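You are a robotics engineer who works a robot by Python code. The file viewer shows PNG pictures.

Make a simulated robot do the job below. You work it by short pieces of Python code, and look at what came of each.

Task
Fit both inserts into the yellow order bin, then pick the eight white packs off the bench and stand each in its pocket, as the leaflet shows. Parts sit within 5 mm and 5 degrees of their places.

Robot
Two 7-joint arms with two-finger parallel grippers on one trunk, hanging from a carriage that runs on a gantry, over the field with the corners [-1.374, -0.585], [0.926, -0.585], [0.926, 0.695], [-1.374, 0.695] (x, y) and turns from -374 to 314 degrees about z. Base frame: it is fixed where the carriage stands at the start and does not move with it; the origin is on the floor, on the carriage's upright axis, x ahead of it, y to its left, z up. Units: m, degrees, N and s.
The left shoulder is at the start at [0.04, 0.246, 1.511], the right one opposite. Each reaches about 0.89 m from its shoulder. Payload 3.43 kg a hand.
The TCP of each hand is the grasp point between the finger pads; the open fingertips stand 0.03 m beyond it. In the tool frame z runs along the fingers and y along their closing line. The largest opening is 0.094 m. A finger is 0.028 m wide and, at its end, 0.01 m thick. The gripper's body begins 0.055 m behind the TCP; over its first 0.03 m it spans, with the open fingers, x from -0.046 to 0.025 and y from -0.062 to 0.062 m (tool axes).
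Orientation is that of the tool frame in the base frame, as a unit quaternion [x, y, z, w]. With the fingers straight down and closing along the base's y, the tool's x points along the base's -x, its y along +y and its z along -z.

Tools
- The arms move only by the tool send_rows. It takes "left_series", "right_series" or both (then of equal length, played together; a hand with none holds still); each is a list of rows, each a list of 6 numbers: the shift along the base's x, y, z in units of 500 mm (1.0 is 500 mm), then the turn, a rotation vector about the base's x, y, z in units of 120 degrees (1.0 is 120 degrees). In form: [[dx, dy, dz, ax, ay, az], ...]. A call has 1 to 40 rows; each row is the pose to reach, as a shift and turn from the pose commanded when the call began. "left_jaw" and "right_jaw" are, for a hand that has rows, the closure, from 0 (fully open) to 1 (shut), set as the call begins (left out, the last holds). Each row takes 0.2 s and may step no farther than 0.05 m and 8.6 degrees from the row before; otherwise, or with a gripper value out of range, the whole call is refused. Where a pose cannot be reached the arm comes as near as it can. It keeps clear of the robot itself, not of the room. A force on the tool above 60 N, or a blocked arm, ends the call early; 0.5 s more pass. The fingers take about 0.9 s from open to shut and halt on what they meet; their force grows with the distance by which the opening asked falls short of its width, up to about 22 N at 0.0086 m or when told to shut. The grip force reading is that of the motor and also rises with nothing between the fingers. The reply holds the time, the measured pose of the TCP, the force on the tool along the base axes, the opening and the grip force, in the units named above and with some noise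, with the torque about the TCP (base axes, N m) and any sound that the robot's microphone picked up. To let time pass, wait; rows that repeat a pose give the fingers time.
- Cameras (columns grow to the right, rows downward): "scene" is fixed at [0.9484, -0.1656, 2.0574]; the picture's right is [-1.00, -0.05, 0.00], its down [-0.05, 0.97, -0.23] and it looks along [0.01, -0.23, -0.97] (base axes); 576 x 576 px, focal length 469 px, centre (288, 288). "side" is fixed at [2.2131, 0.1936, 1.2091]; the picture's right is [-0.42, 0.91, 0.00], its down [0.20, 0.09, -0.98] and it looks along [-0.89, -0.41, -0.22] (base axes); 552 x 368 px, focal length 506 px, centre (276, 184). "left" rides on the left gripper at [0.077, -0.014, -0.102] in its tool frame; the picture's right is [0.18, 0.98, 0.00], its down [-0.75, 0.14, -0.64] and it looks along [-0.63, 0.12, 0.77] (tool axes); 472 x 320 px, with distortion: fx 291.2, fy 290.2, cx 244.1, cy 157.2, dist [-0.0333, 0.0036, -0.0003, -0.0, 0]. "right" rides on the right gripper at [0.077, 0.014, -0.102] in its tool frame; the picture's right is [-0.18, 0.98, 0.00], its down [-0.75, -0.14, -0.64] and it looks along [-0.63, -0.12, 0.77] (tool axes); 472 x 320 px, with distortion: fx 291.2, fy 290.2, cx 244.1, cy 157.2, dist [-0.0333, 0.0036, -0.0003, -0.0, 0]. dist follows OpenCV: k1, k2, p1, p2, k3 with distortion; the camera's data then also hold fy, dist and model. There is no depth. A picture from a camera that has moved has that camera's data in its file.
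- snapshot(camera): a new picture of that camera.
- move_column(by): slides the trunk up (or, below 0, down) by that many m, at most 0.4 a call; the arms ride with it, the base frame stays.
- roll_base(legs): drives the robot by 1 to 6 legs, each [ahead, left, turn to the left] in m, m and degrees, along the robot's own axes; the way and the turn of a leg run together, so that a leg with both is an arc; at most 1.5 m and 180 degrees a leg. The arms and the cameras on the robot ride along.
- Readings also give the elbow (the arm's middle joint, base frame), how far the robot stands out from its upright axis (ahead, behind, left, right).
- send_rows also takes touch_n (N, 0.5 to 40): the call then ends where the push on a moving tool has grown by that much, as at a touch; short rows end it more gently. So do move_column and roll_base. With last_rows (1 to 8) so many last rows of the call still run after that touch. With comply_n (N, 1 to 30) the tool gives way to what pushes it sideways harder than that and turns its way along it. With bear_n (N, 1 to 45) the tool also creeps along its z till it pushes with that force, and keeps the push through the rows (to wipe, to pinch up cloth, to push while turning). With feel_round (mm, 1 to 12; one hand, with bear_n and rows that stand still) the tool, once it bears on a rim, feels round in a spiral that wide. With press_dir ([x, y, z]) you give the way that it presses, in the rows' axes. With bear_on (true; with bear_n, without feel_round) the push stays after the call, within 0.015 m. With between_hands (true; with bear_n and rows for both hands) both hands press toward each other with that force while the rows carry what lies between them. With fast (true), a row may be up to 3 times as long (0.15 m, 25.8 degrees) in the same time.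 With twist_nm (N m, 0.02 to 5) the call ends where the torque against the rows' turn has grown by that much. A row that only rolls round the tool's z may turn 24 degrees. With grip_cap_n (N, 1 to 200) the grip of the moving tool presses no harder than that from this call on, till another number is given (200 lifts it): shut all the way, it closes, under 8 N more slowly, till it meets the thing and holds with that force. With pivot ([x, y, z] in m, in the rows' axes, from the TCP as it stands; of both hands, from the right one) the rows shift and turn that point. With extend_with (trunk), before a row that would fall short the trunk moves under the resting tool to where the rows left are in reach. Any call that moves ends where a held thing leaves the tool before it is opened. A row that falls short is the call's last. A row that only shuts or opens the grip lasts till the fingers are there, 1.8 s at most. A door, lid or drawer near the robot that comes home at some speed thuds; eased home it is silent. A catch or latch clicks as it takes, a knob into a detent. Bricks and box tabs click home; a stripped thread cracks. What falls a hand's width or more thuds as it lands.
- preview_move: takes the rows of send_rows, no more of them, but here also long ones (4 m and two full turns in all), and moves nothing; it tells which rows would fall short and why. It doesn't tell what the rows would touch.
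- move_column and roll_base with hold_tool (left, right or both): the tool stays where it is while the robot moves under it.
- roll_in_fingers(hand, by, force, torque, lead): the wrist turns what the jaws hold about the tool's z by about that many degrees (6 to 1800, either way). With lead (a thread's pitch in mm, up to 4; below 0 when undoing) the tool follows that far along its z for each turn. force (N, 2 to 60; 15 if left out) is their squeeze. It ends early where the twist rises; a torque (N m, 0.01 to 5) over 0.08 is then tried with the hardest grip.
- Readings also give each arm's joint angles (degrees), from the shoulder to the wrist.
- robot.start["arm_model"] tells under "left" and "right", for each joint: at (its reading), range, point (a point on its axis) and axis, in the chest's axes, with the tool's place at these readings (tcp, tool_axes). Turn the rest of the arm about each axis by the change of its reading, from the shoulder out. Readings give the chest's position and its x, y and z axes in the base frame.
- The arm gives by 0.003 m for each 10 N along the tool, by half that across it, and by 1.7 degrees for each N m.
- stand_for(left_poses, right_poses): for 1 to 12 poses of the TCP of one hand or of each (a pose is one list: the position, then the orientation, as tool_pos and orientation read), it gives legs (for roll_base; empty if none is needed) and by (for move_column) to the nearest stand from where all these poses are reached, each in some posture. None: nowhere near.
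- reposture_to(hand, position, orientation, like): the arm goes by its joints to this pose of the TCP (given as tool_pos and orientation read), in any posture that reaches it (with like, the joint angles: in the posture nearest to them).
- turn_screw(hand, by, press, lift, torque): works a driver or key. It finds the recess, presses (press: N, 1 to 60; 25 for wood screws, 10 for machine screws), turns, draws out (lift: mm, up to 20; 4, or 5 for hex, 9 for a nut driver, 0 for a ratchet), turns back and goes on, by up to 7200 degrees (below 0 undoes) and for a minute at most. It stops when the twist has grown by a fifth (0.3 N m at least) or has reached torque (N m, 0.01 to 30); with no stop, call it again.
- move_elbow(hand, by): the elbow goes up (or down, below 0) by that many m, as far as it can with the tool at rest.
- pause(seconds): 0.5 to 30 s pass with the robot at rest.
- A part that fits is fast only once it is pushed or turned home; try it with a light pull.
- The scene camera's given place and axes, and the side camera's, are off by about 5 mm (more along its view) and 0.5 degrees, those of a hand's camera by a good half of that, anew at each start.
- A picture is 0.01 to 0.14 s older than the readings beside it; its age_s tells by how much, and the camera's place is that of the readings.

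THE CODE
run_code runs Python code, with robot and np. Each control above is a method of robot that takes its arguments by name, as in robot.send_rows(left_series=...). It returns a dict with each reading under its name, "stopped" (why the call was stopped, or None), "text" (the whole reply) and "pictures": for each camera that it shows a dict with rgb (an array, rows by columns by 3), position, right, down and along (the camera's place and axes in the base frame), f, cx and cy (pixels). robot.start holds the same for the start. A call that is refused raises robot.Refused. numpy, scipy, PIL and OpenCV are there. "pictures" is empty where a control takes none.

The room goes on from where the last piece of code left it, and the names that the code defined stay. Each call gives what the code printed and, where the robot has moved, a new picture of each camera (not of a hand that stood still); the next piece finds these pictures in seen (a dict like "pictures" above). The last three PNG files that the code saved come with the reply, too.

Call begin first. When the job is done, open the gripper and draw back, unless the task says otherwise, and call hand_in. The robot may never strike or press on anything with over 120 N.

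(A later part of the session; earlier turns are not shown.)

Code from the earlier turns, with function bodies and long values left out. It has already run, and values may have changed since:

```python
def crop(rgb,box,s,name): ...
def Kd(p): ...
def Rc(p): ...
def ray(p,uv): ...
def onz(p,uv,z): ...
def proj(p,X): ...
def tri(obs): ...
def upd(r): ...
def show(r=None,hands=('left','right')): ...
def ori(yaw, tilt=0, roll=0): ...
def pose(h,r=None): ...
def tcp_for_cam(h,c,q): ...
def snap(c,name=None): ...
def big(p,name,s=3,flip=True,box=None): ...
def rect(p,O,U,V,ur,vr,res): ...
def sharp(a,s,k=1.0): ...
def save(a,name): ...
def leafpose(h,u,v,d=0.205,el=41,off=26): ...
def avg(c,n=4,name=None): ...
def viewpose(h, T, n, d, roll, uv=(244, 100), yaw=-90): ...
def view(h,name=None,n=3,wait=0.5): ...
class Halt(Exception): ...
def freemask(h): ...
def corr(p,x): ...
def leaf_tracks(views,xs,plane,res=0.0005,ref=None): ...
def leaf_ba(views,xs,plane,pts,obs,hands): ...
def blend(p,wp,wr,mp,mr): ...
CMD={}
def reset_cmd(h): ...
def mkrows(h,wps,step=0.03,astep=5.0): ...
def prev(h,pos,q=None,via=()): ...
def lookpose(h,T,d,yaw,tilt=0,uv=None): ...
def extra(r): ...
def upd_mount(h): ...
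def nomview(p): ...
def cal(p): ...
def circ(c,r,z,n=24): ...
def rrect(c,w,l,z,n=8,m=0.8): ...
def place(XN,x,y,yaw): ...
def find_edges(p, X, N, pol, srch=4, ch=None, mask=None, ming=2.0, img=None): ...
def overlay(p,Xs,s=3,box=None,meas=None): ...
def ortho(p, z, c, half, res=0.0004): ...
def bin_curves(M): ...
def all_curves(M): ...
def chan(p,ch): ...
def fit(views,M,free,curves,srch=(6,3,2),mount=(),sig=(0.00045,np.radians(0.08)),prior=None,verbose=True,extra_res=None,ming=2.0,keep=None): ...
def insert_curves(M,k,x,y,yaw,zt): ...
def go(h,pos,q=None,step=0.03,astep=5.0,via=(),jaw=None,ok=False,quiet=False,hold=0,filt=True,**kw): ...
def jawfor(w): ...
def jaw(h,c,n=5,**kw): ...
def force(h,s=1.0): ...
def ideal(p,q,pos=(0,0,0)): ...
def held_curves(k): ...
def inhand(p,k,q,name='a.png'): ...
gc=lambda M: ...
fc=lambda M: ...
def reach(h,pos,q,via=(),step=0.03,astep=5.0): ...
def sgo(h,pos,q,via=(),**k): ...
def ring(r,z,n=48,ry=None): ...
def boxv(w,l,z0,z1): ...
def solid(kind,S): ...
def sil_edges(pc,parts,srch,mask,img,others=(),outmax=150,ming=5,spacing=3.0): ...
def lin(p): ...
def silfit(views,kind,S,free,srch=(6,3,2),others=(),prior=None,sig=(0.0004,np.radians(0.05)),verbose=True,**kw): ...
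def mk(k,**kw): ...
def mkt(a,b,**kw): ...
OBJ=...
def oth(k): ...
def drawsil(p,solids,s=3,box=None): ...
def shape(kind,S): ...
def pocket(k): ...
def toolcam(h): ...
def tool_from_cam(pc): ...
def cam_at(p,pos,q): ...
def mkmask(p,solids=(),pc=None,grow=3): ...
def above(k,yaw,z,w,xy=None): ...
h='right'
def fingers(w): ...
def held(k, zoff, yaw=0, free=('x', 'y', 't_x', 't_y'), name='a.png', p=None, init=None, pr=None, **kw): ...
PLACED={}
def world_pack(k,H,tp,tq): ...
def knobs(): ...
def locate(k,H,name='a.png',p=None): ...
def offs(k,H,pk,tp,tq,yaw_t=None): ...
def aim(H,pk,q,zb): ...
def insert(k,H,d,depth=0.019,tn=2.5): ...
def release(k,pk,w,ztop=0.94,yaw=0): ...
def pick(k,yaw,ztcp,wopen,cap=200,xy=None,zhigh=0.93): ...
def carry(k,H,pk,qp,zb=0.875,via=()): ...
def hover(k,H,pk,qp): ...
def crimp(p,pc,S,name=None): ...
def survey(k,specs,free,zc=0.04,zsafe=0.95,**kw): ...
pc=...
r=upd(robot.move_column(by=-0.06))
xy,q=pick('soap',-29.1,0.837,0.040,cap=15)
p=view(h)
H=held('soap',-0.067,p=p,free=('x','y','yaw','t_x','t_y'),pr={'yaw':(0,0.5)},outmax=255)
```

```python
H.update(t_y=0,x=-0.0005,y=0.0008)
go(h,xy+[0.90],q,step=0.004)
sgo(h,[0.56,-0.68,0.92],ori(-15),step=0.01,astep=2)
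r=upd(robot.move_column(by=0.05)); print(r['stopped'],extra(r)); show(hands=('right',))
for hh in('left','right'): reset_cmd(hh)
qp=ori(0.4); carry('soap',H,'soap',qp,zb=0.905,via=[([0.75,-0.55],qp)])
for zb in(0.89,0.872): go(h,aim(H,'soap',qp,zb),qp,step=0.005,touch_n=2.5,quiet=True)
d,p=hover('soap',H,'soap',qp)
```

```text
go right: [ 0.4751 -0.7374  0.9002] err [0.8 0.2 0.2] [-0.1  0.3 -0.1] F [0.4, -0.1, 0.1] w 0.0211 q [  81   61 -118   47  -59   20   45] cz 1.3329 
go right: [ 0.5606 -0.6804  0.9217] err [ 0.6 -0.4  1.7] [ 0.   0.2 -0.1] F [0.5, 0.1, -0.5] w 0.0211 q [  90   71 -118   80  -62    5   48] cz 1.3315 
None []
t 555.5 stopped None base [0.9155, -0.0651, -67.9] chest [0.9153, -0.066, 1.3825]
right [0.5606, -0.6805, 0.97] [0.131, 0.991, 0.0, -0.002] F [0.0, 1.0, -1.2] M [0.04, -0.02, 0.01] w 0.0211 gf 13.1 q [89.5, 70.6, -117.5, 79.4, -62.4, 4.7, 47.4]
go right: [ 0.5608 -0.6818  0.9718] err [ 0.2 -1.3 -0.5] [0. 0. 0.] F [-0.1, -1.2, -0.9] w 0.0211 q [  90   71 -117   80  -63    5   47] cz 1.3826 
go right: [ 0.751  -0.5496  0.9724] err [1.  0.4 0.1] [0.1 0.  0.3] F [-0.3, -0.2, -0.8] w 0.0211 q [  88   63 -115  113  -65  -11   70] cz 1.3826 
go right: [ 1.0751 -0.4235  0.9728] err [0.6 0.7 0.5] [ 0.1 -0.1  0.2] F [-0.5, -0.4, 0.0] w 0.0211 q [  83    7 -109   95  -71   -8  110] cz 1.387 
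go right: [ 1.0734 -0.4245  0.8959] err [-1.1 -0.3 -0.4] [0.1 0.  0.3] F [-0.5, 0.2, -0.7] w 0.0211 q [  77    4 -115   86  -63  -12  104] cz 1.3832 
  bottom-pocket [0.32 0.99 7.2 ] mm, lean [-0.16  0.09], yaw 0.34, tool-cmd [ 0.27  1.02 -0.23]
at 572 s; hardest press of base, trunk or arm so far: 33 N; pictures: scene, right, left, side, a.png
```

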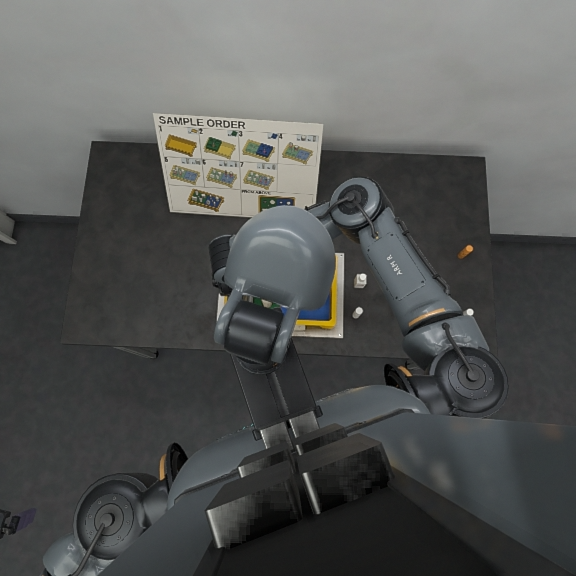

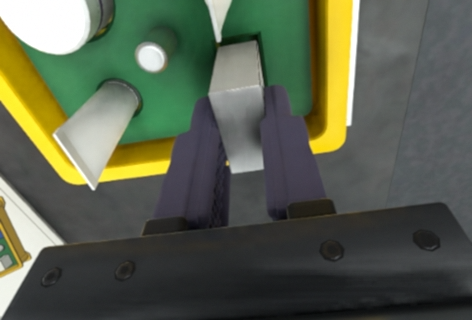

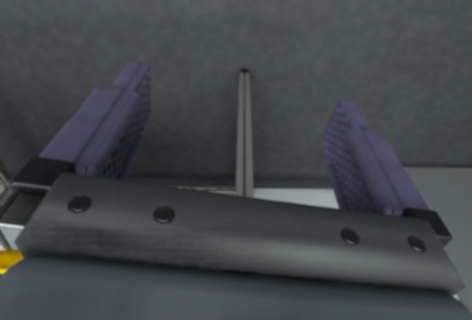

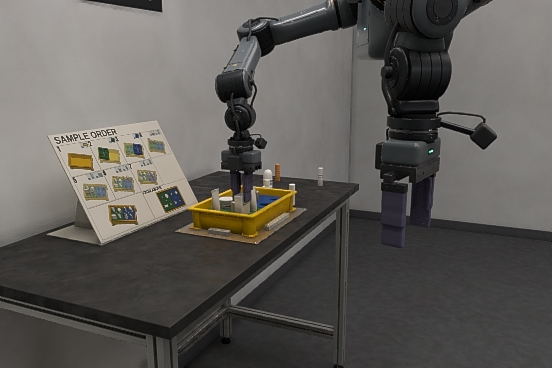

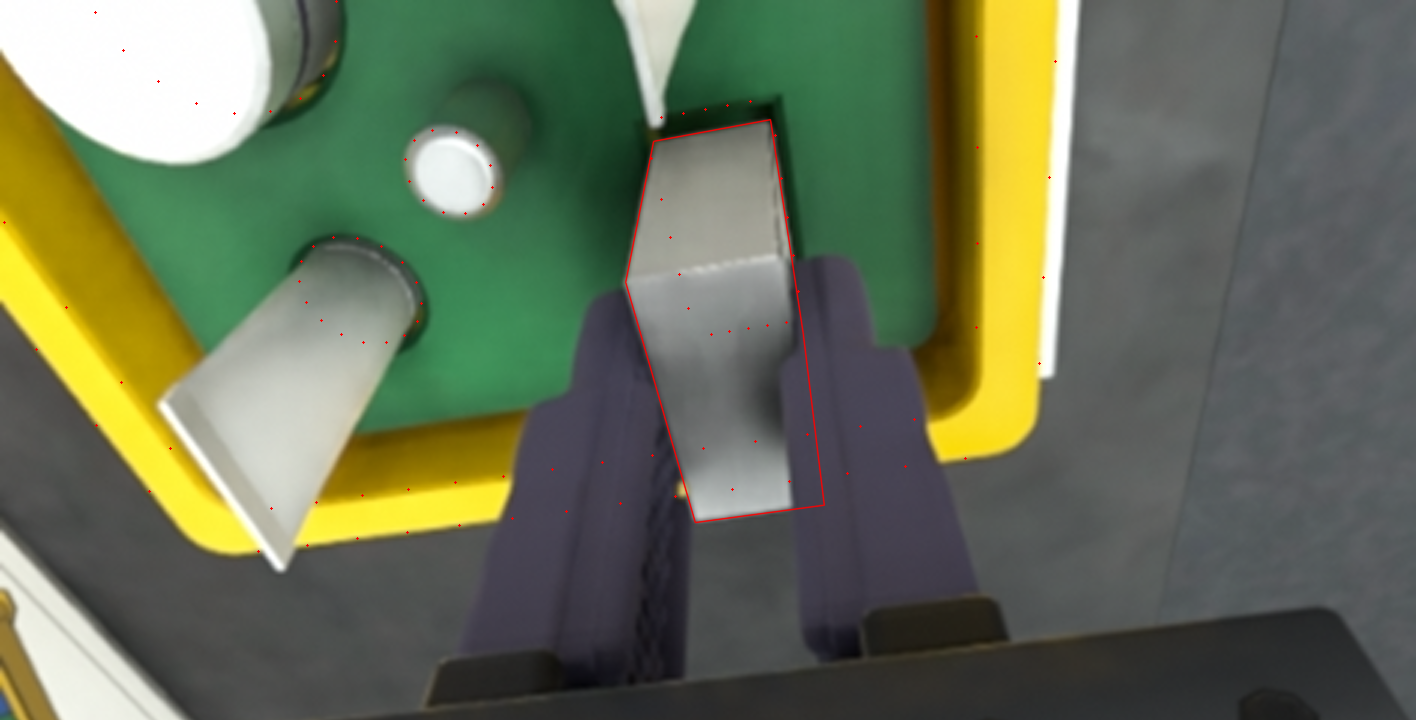

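```python
d2=d.copy(); d2[:2]*=0.7
sunk=insert('soap',H,d2,tn=2.5)
assert sunk>0.013
release('soap','soap',0.036,0.95)
go(h,[1.02,-0.46,0.975],ori(10),jaw=0.0)
p=view(h); pc=cal(p); save(drawsil(pc,[V for k in PLACED for V in solid(*OBJ[k])],3,(0,0,472,240)),'b.png')
sgo(h,[0.70,-0.55,0.96],ori(10))
vs=survey('roll',[(0.25,70,0),(0.24,0,0)],['x','y'])
```

```text
go right: [ 1.0746 -0.4234  0.8925] err [0.5 1.5 0.4] [ 0.1 -0.1  0.3] F [0.0, -0.8, 0.1] w 0.0211 q [  76    4 -115   86  -63  -12  104] cz 1.3832 
go right: [ 1.0755 -0.4253  0.8766] err [ 1.4 -0.4  6.5] [ 0.1 -0.1  0.3] F [0.6, -0.9, 0.1] w 0.0211 q [  74    3 -116   83  -62  -12  102] cz 1.3831 stopped in row 20 (right hand): the force on the tool changed by as much as
  sunk below pocket rim mm 12.5
F [0.38, 0.15, 0.17] M [0.04, 0.03, 0.0] w 0.0211 
Traceback (most recent call last):
  File "code64", line 4, in <module>
    assert sunk>0.013
           ^^^^^^^^^^
AssertionError
at 578 s; hardest press of base, trunk or arm so far: 33 N; pictures: scene, right, side
```

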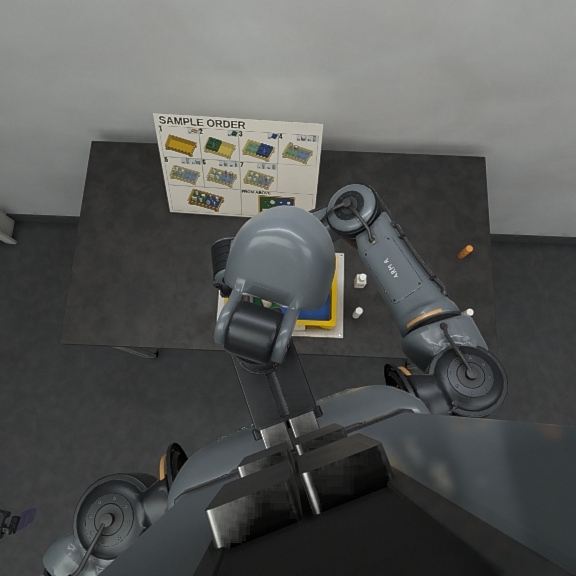

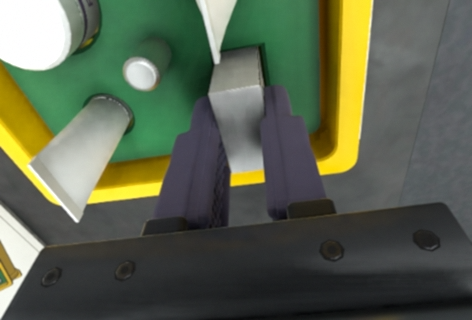

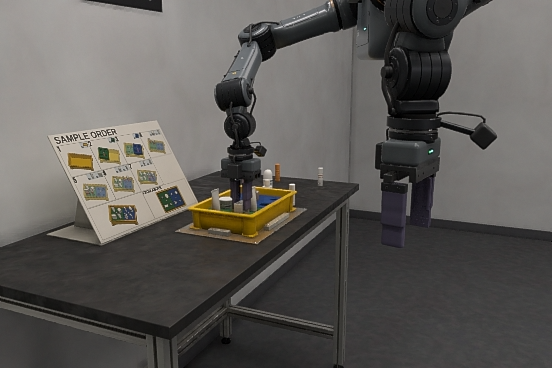

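```python
def seatcheck(k,H,pk):
    p0,q=CMD[h]
    for dz in(0.0008,0.0016,0.0024,0.0032):
        r=go(h,p0-[0,0,dz],q,hold=4,filt=False)
        if r[h+'_mean force'][2]>2.5: break
    go(h,CMD[h][0]+[0,0,0.0006],q,filt=False,quiet=True)
    tp,tq=locate(k,H); return offs(k,H,pk,tp,tq)
d=seatcheck('soap',H,'soap')
```

```text
go right: [ 1.0757 -0.4254  0.8765] err [ 1.6 -0.5  0.7] [0.1 0.  0.3] F [-0.23, 0.16, 2.44] w 0.0211 q [  74    3 -116   83  -62  -12  102] cz 1.3832 
go right: [ 1.0758 -0.4251  0.8764] err [ 1.7 -0.2  1.4] [-0.   0.1  0.3] F [-0.43, -0.44, 4.57] w 0.0211 q [  74    3 -116   83  -62  -12  102] cz 1.3832 
  bottom-pocket [  1.85  -0.86 -15.1 ] mm, lean [0.07 0.03], yaw 0.34, tool-cmd [ 2.3  -0.21 -1.86]
at 581 s; hardest press of base, trunk or arm so far: 33 N; pictures: scene, side, a.png
```

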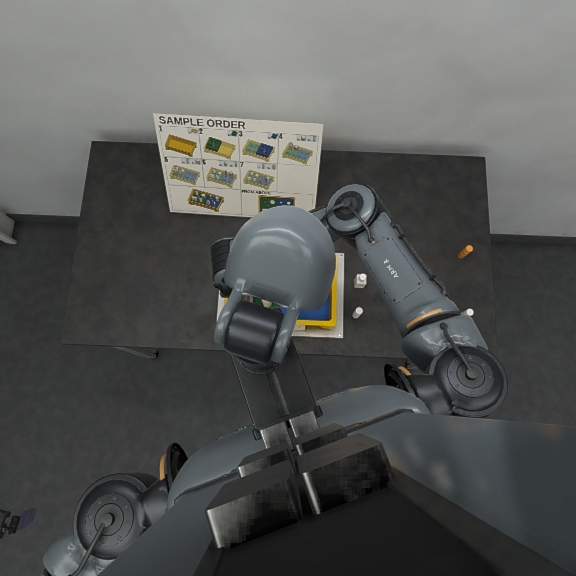

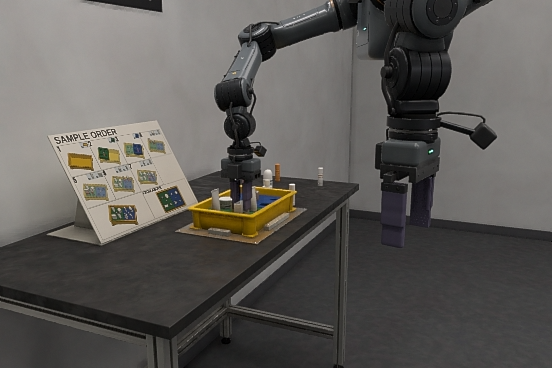

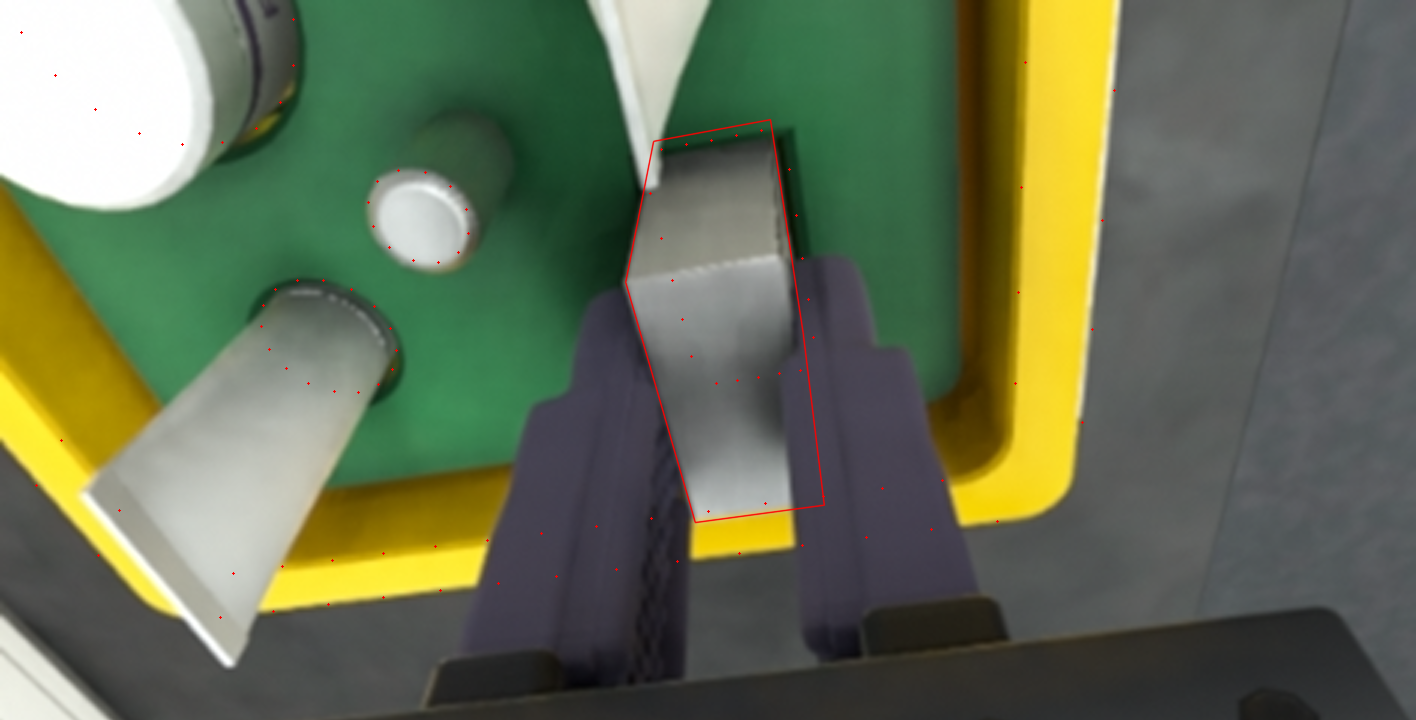

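```python
release('soap','soap',0.036,0.95)
go(h,[1.02,-0.46,0.975],ori(10),jaw=0.0)
p=view(h); pc=cal(p); save(drawsil(pc,[V for k in PLACED for V in solid(*OBJ[k])],3,(0,0,472,240)),'b.png')
sgo(h,[0.70,-0.55,0.96],ori(10))
vs=survey('roll',[(0.25,70,0),(0.24,0,0)],['x','y'])
```

```text
jaw right [1.0736, -0.4243, 0.8739] w 0.0363 gf 0.0 F [0.1, -0.05, 0.56] M [-0.02, 0.01, 0.01]  
go right: [ 1.0753 -0.4254  0.8944] err [ 1.2 -0.5 -1.2] [-0.  -0.  -0.3] F [-0.2, -0.3, 0.1] w 0.0363 q [  76    4 -114   86  -64  -12  104] cz 1.3832 
go right: [ 1.0733 -0.424   0.9467] err [-0.8  0.9 -3.3] [-0.  -0.  -0.3] F [-0.2, 0.3, 0.5] w 0.0363 q [  81    6 -110   93  -70  -10  108] cz 1.3832 
go right: [ 1.0212 -0.4593  0.9744] err [ 1.2  0.7 -0.6] [-0.2 -0.2 -0.1] F [0.4, -0.4, -0.1] w 0.0942 q [  86   17 -111  102  -69   -9   96] cz 1.3829 
go right: [ 0.6992 -0.5518  0.9594] err [-0.8 -1.8 -0.6] [-0.1 -0.4 -0.1] F [-0.4, 0.7, -0.6] w 0.0942 q [  90   69 -122  112  -60  -11   52] cz 1.3837 
{'x': '627.96±0.16', 'y': '-559.62±0.17'} views {0: (62, 0.16), 1: (67, 0.14), 4: (27, 0.23), 5: (15, 0.2), 6: (46, 0.17), 7: (27, 0.13), 8: (49, 0.09), 10: (67, 0.14), 11: (52, 0.1), 12: (57, 0.11)}
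  near views only: {'x': '627.57±0.35', 'y': '-558.89±0.34'} views {0: (62, 0.18), 1: (67, 0.17)}
at 598 s; hardest press of base, trunk or arm so far: 33 N; pictures: scene, right, side, b.png, a.png
```

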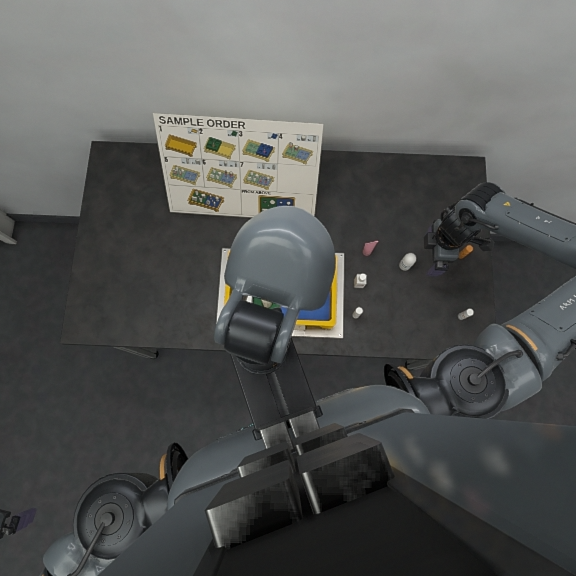

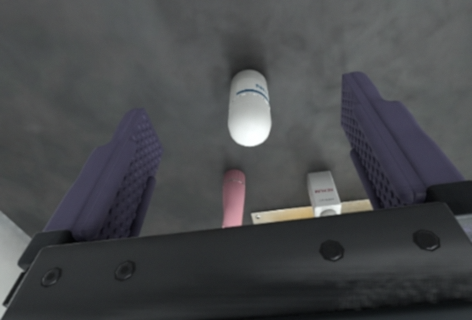

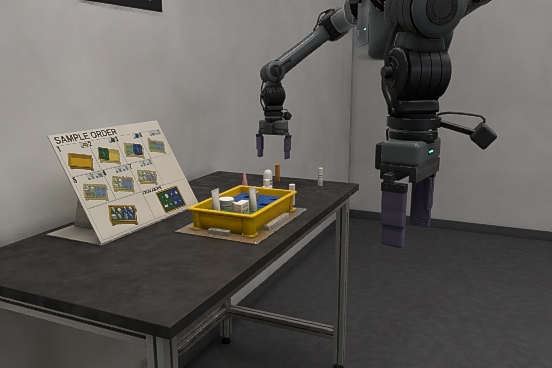

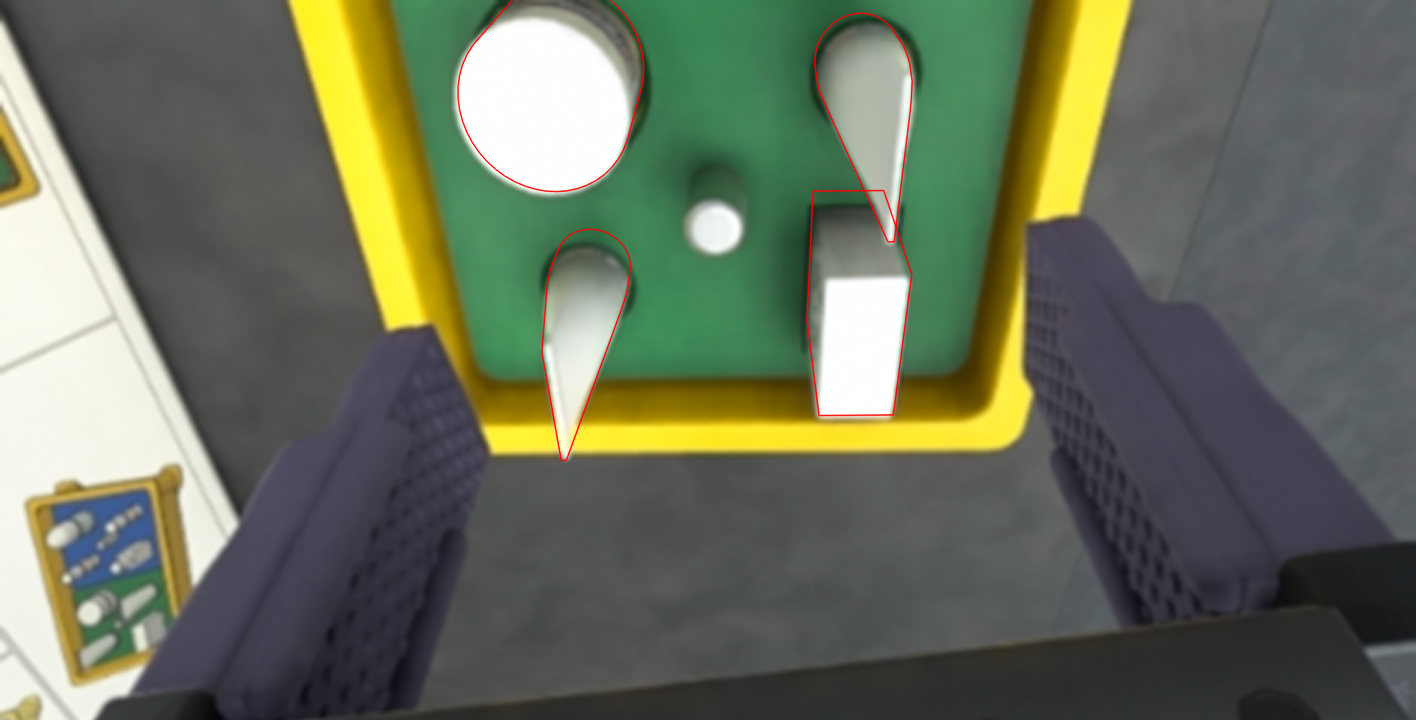

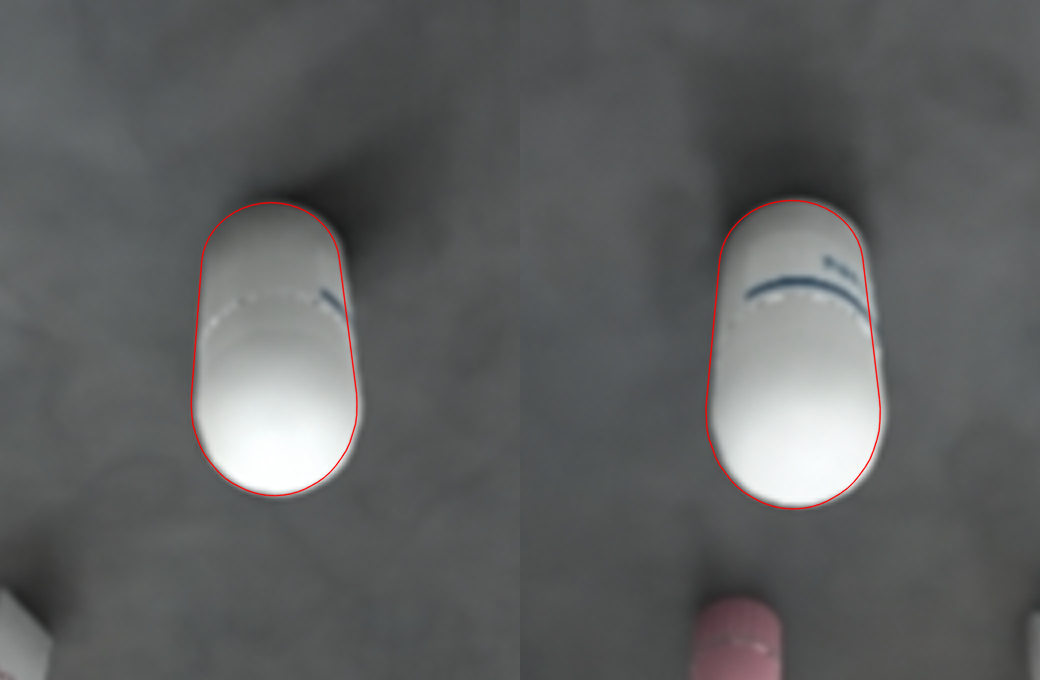

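```python
xy,q=pick('roll',0,0.838,0.052,cap=200)
p=view(h); H=held('roll',-0.058,p=p,outmax=255,pr={'t_y':(0,0.5)})
```

```text
go right: [ 0.6291 -0.5592  0.9292] err [ 1.1  0.4 -0.8] [-0.3 -0.2  0. ] F [-0.3, 0.3, -0.9] w 0.061 q [  84   76 -119  106  -56  -11   49] cz 1.3855 
go right: [ 0.6277 -0.5588  0.9002] err [-0.3  0.8  0.5] [-0.1  0.   0.1] F [-0.6, 0.0, 0.1] w 0.0518 q [  79   74 -120  102  -51  -11   48] cz 1.3855 
go right: [ 0.6284 -0.5603  0.838 ] err [ 0.4 -0.7  0. ] [-0.2  0.   0.1] F [0.5, 0.8, 0.5] w 0.0518 q [  74   67 -124   94  -41  -10   47] cz 1.3816 
jaw right [0.6285, -0.5604, 0.8382] w 0.0307 gf 21.7 F [-0.1, -0.2, 0.17] M [-0.02, 0.0, 0.01]  
go right: [ 0.6279 -0.5589  0.8454] err [-0.1  0.7 -0.6] [-0.2  0.   0.1] F [0.4, 0.0, -0.9] w 0.0307 q [  75   68 -124   96  -42  -10   47] cz 1.3816 
F [-0.13, 0.16, -0.53] M [-0.02, -0.02, -0.02] w 0.0307 
{'x': '-0.25±0.10', 'y': '0.67±0.08', 't_x': '0.02±0.11', 't_y': '0.15±0.20', 'z': '-57.43±0.27'} views {0: (85, 0.07)}
at 611 s; hardest press of base, trunk or arm so far: 33 N; pictures: scene, right, side, a.png
```

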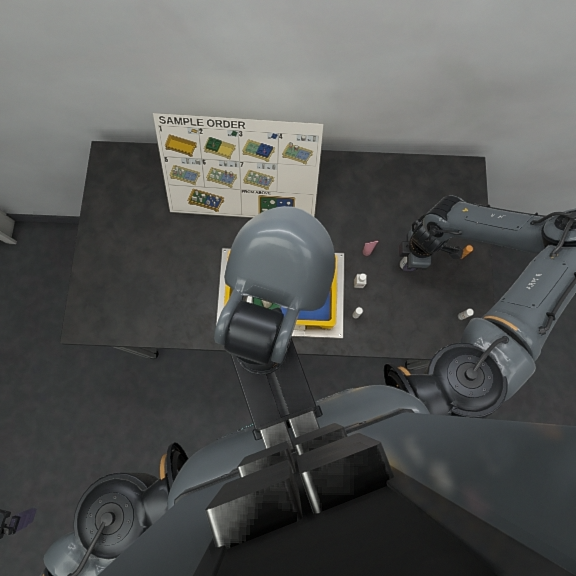

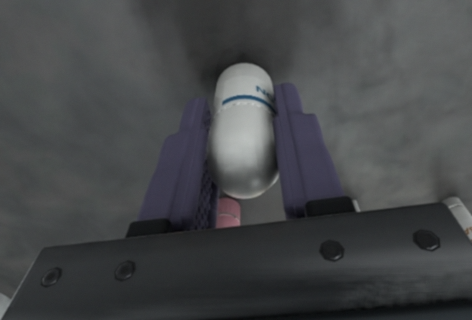

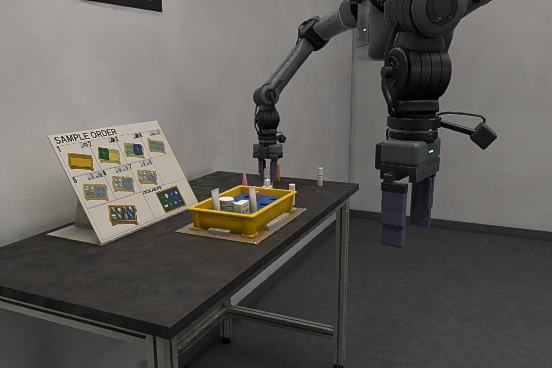

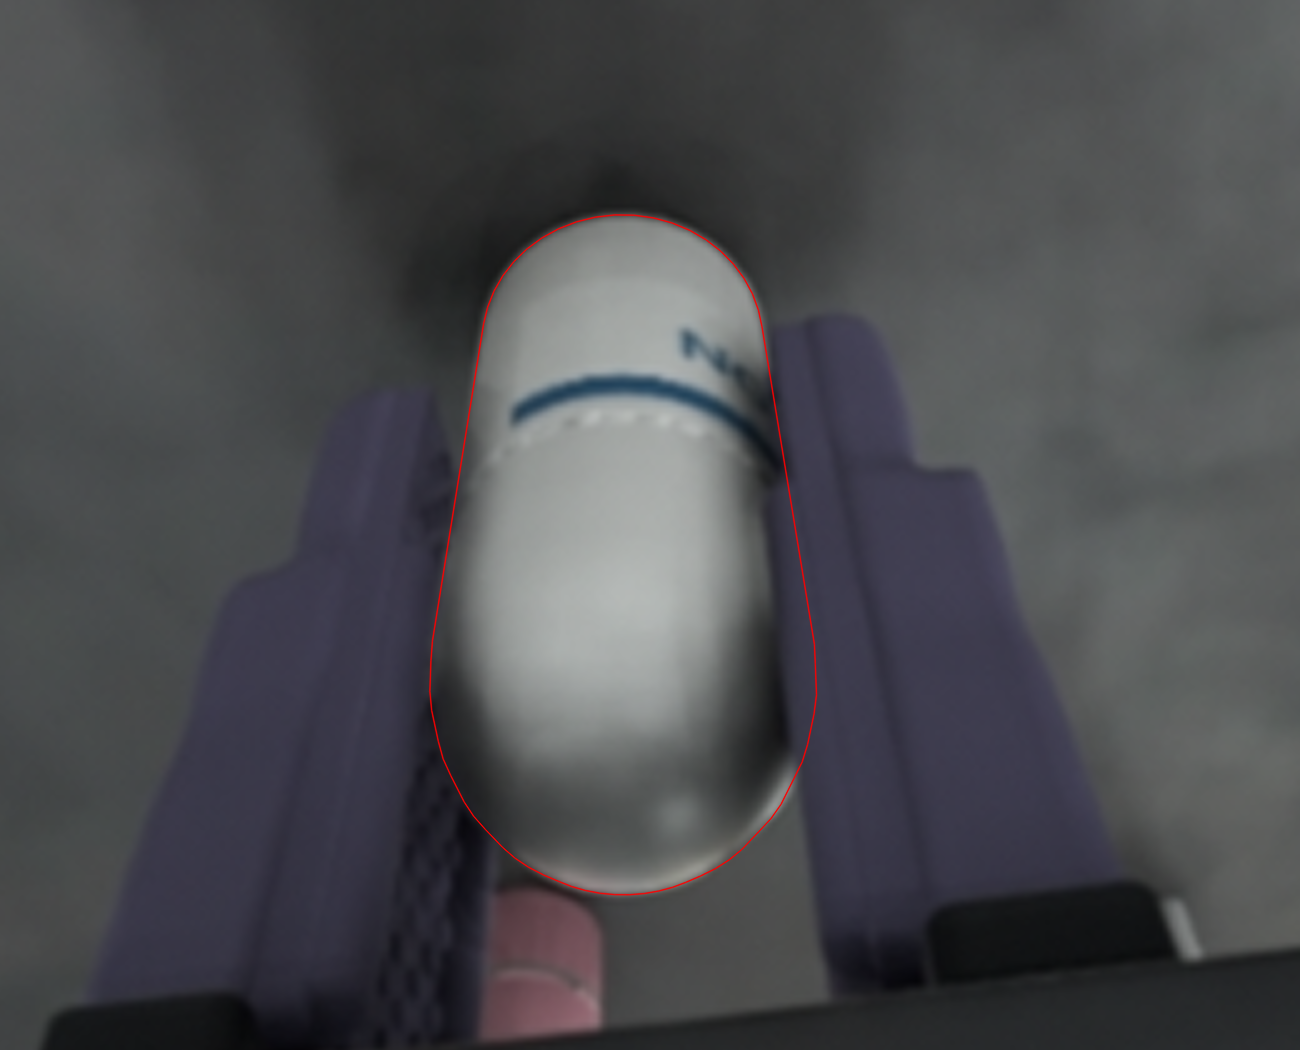

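```python
qp=ori(0); carry('roll',H,'roll',qp,zb=0.878); d,p=hover('roll',H,'roll',qp)
```

```text
go right: [ 0.6269 -0.5596  0.9357] err [-1.1 -0.1  0.3] [-0.2  0.   0.1] F [0.2, 0.0, -1.4] w 0.0307 q [  84   78 -118  107  -58  -11   49] cz 1.3816 
go right: [ 0.8779 -0.5071  0.9334] err [ 0.2 -1.1 -2. ] [-0.2  0.   0.1] F [0.2, -0.5, -0.2] w 0.0307 q [  79   41 -111  108  -65  -16   87] cz 1.3848 
go right: [ 0.8773 -0.5063  0.8865] err [-0.4 -0.3  0.1] [-0.2  0.   0.1] F [0.1, -0.4, 0.1] w 0.0307 q [  75   38 -114  102  -59  -19   84] cz 1.3843 
  bottom-pocket [-0.69  0.37  7.36] mm, lean [0.09 0.27], yaw 0.17, tool-cmd [-0.7   0.69 -0.32]
at 624 s; hardest press of base, trunk or arm so far: 33 N; pictures: scene, right, side, a.png
```

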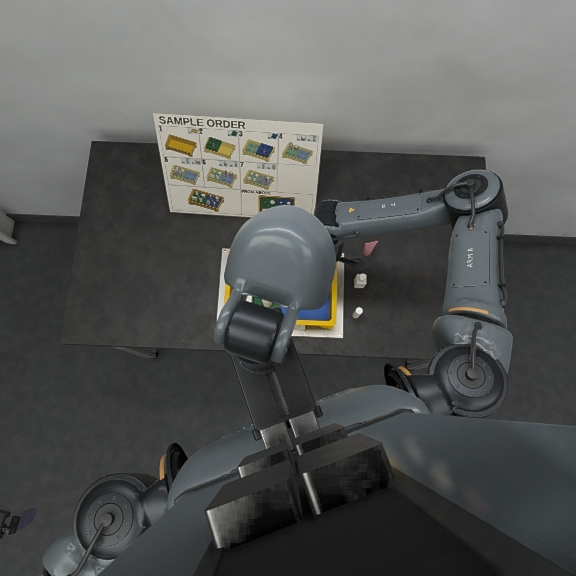

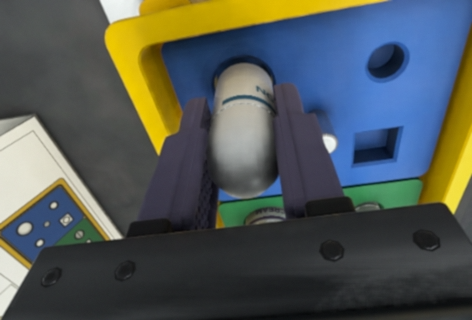

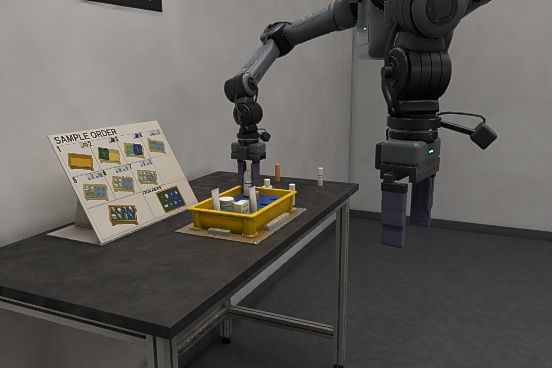

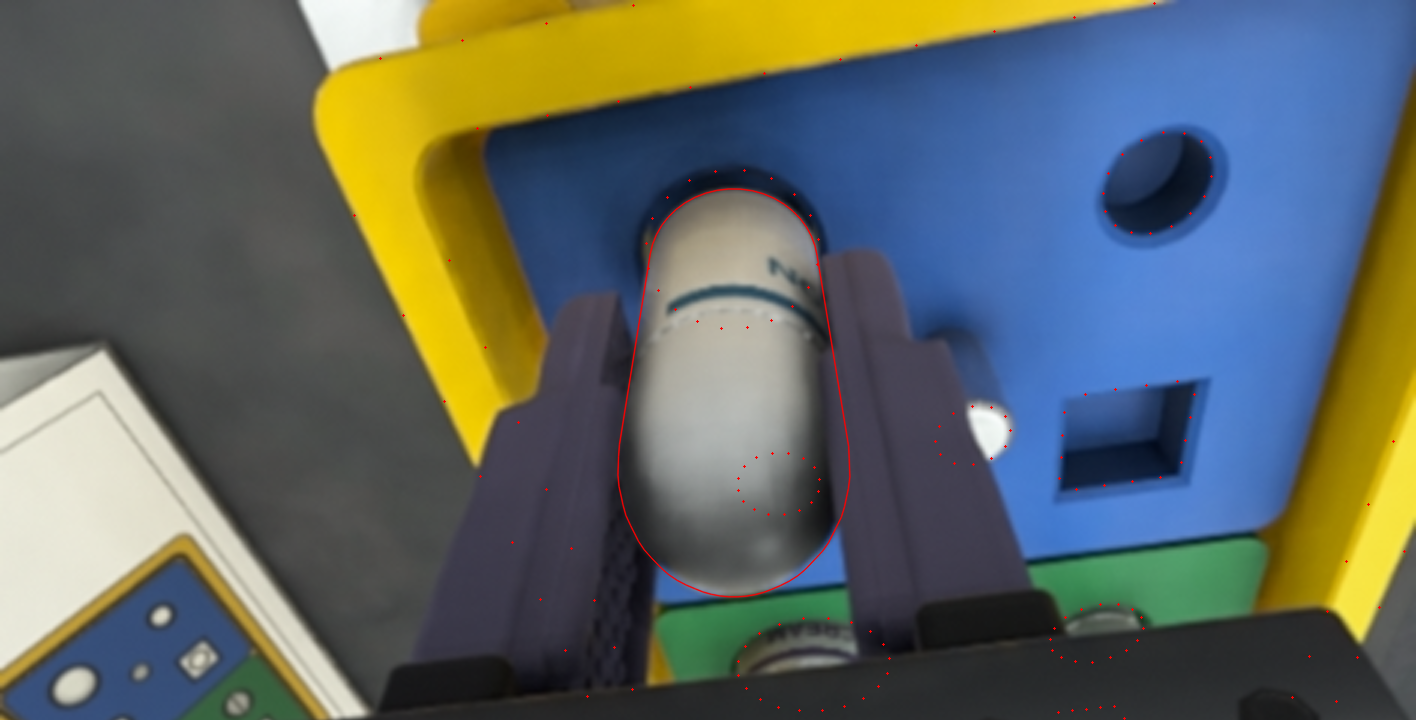

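```python
def finish(k,H,pk,d,wopen,tn=2.5,ztop=0.95):
    d2=d.copy(); d2[:2]*=0.7
    sunk=insert(k,H,d2,tn=tn)
    assert sunk>0.011,'short'
    dd=seatcheck(k,H,pk); assert dd[2]<-0.013,'not seated'
    release(k,pk,wopen,ztop)
finish('roll',H,'roll',d,0.046)
go(h,[0.85,-0.49,0.965],ori(0),jaw=0.0)
p=view(h); pc=cal(p); save(drawsil(pc,[V for k in PLACED for V in solid(*OBJ[k])],3,(0,0,472,240)),'b.png')
sgo(h,[0.55,-0.45,0.96],ori(10))
vs=survey('sA',[(0.24,70,0),(0.23,0,0)],['x','y'])
```

```text
go right: [ 0.8775 -0.5054  0.8821] err [-0.6  0.9  0. ] [-0.2  0.   0.1] F [-0.2, -0.4, -1.3] w 0.0307 q [  74   38 -114  102  -59  -19   83] cz 1.3843 
go right: [ 0.8783 -0.5053  0.8639] err [0.2 1.  3.8] [-0.2  0.   0.1] F [0.0, 0.3, -0.2] w 0.0307 q [  72   37 -114   99  -57  -19   81] cz 1.3843 stopped in row 20 (right hand): the force on the tool changed by as much as
  sunk below pocket rim mm 15.2
F [0.03, 0.1, 0.37] M [-0.01, 0.01, 0.0] w 0.0307 
go right: [ 0.8783 -0.5054  0.8639] err [0.2 0.9 0.8] [-0.1  0.   0.1] F [-0.52, 0.57, 2.77] w 0.0307 q [  72   37 -114   99  -57  -19   81] cz 1.3843 
  bottom-pocket [  0.33  -0.03 -14.2 ] mm, lean [0.17 0.17], yaw 0.22, tool-cmd [-0.08  0.45  0.85]
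jaw right [0.8784, -0.5057, 0.8639] w 0.0461 gf 0.0 F [-0.1, -0.14, 0.19] M [0.0, 0.02, 0.05]  
go right: [ 0.8799 -0.5067  0.8845] err [ 1.8 -0.4  0.8] [0.4 0.  0.1] F [0.1, -0.6, -0.4] w 0.0461 q [  74   38 -113  101  -60  -18   83] cz 1.3843 
go right: [ 0.878  -0.5069  0.9497] err [-0.1 -0.6 -0.3] [0.4 0.  0.1] F [1.1, 0.4, -0.1] w 0.0461 q [  80   41 -110  110  -67  -15   88] cz 1.3863 
go right: [ 0.852  -0.4897  0.9648] err [ 2.   0.3 -0.2] [-0.2 -0.1 -0.3] F [-1.1, -0.2, 0.7] w 0.094 q [  82   47 -110  117  -68  -17   90] cz 1.3862 
go right: [ 0.5492 -0.4488  0.9626] err [-0.8  1.2  2.6] [ 0.1 -0.1 -0. ] F [0.8, 0.4, 0.5] w 0.094 q [  77  102 -113  124  -58  -16   28] cz 1.381 
{'x': '473.54±0.19', 'y': '-417.14±0.18'} views {0: (44, 0.11), 1: (48, 0.11), 4: (36, 0.1), 5: (41, 0.08), 6: (51, 0.11), 9: (42, 0.14), 10: (27, 0.12), 12: (31, 0.06)}
  near views only: {'x': '474.10±0.35', 'y': '-417.15±0.34'} views {0: (50, 0.13), 1: (51, 0.09)}
at 649 s; hardest press of base, trunk or arm so far: 33 N; pictures: scene, right, side, b.png, a.png
```

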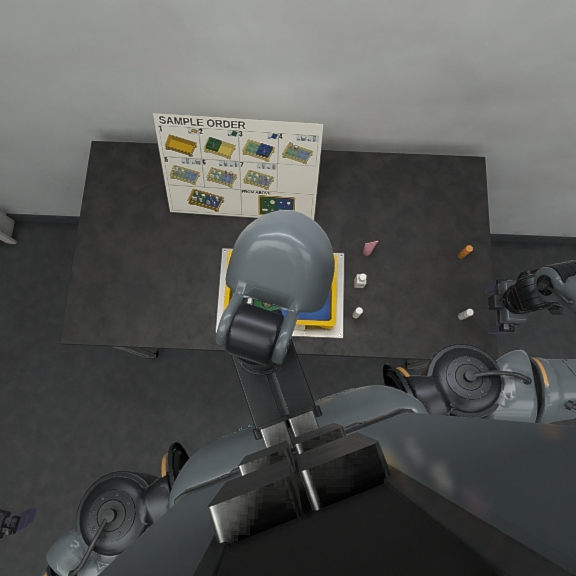

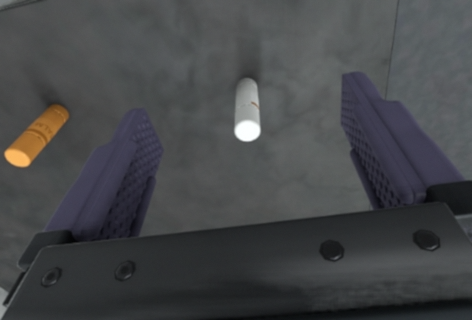

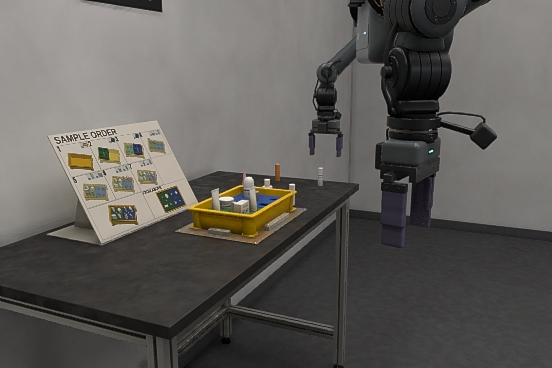

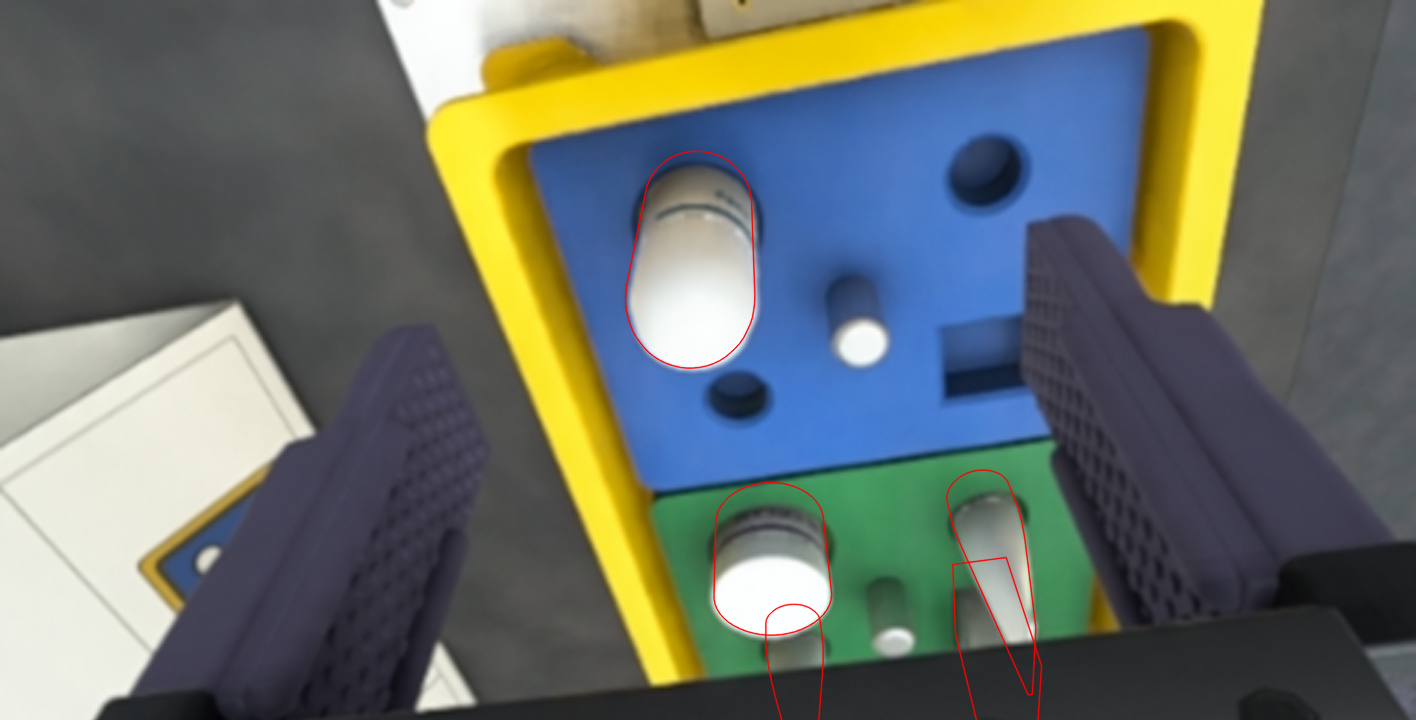

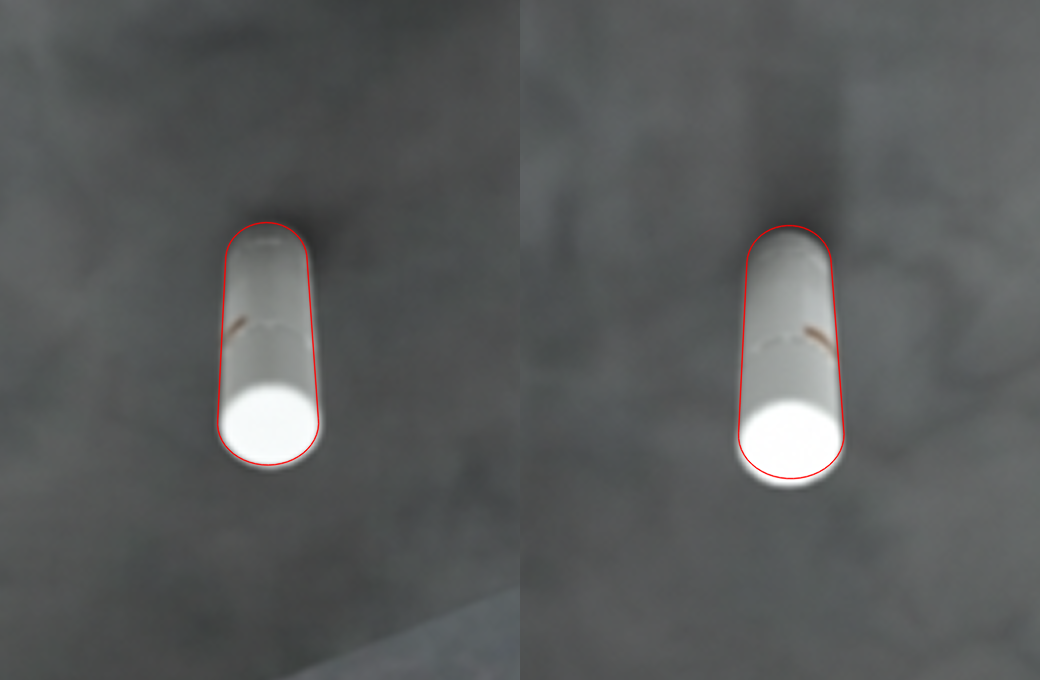

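```python
xy,q=pick('sA',0,0.843,0.036,cap=15)
p=view(h); H=held('sA',-0.063,p=p,outmax=255,pr={'t_y':(0,0.5)})
```

```text
go right: [ 0.473  -0.4165  0.9294] err [-0.5  0.6 -0.6] [-0.1  0.2  0. ] F [-0.4, -0.3, 0.0] w 0.0357 q [  77  111 -120  118  -49  -14   22] cz 1.375 
go right: [ 0.4723 -0.4161  0.8879] err [-1.2  1.   0.3] [-0.1  0.2  0. ] F [-0.6, 0.1, 0.2] w 0.0357 q [  75  105 -127  112  -40  -14   22] cz 1.375 
go right: [ 0.4727 -0.4178  0.8431] err [-0.8 -0.7  0.1] [-0.1  0.2  0. ] F [1.4, -0.3, -0.4] w 0.0357 q [  68   95 -131  106  -28  -12   25] cz 1.3782 
jaw right [0.4728, -0.4177, 0.8436] w 0.0172 gf 13.0 F [0.01, -0.08, 0.05] M [0.0, 0.0, 0.01]  
go right: [ 0.4743 -0.4167  0.8518] err [0.8 0.4 0.8] [-0.1  0.2  0. ] F [-0.4, -0.8, -0.6] w 0.0172 q [  68   97 -130  107  -30  -12   24] cz 1.3782 
F [0.02, 0.01, -0.14] M [-0.04, -0.01, -0.01] w 0.0172 
{'x': '0.18±0.21', 'y': '0.61±0.09', 't_x': '0.01±0.18', 't_y': '0.34±0.38', 'z': '-62.95±0.50'} views {0: (34, 0.07)}
at 661 s; hardest press of base, trunk or arm so far: 33 N; pictures: scene, right, side, a.png
```

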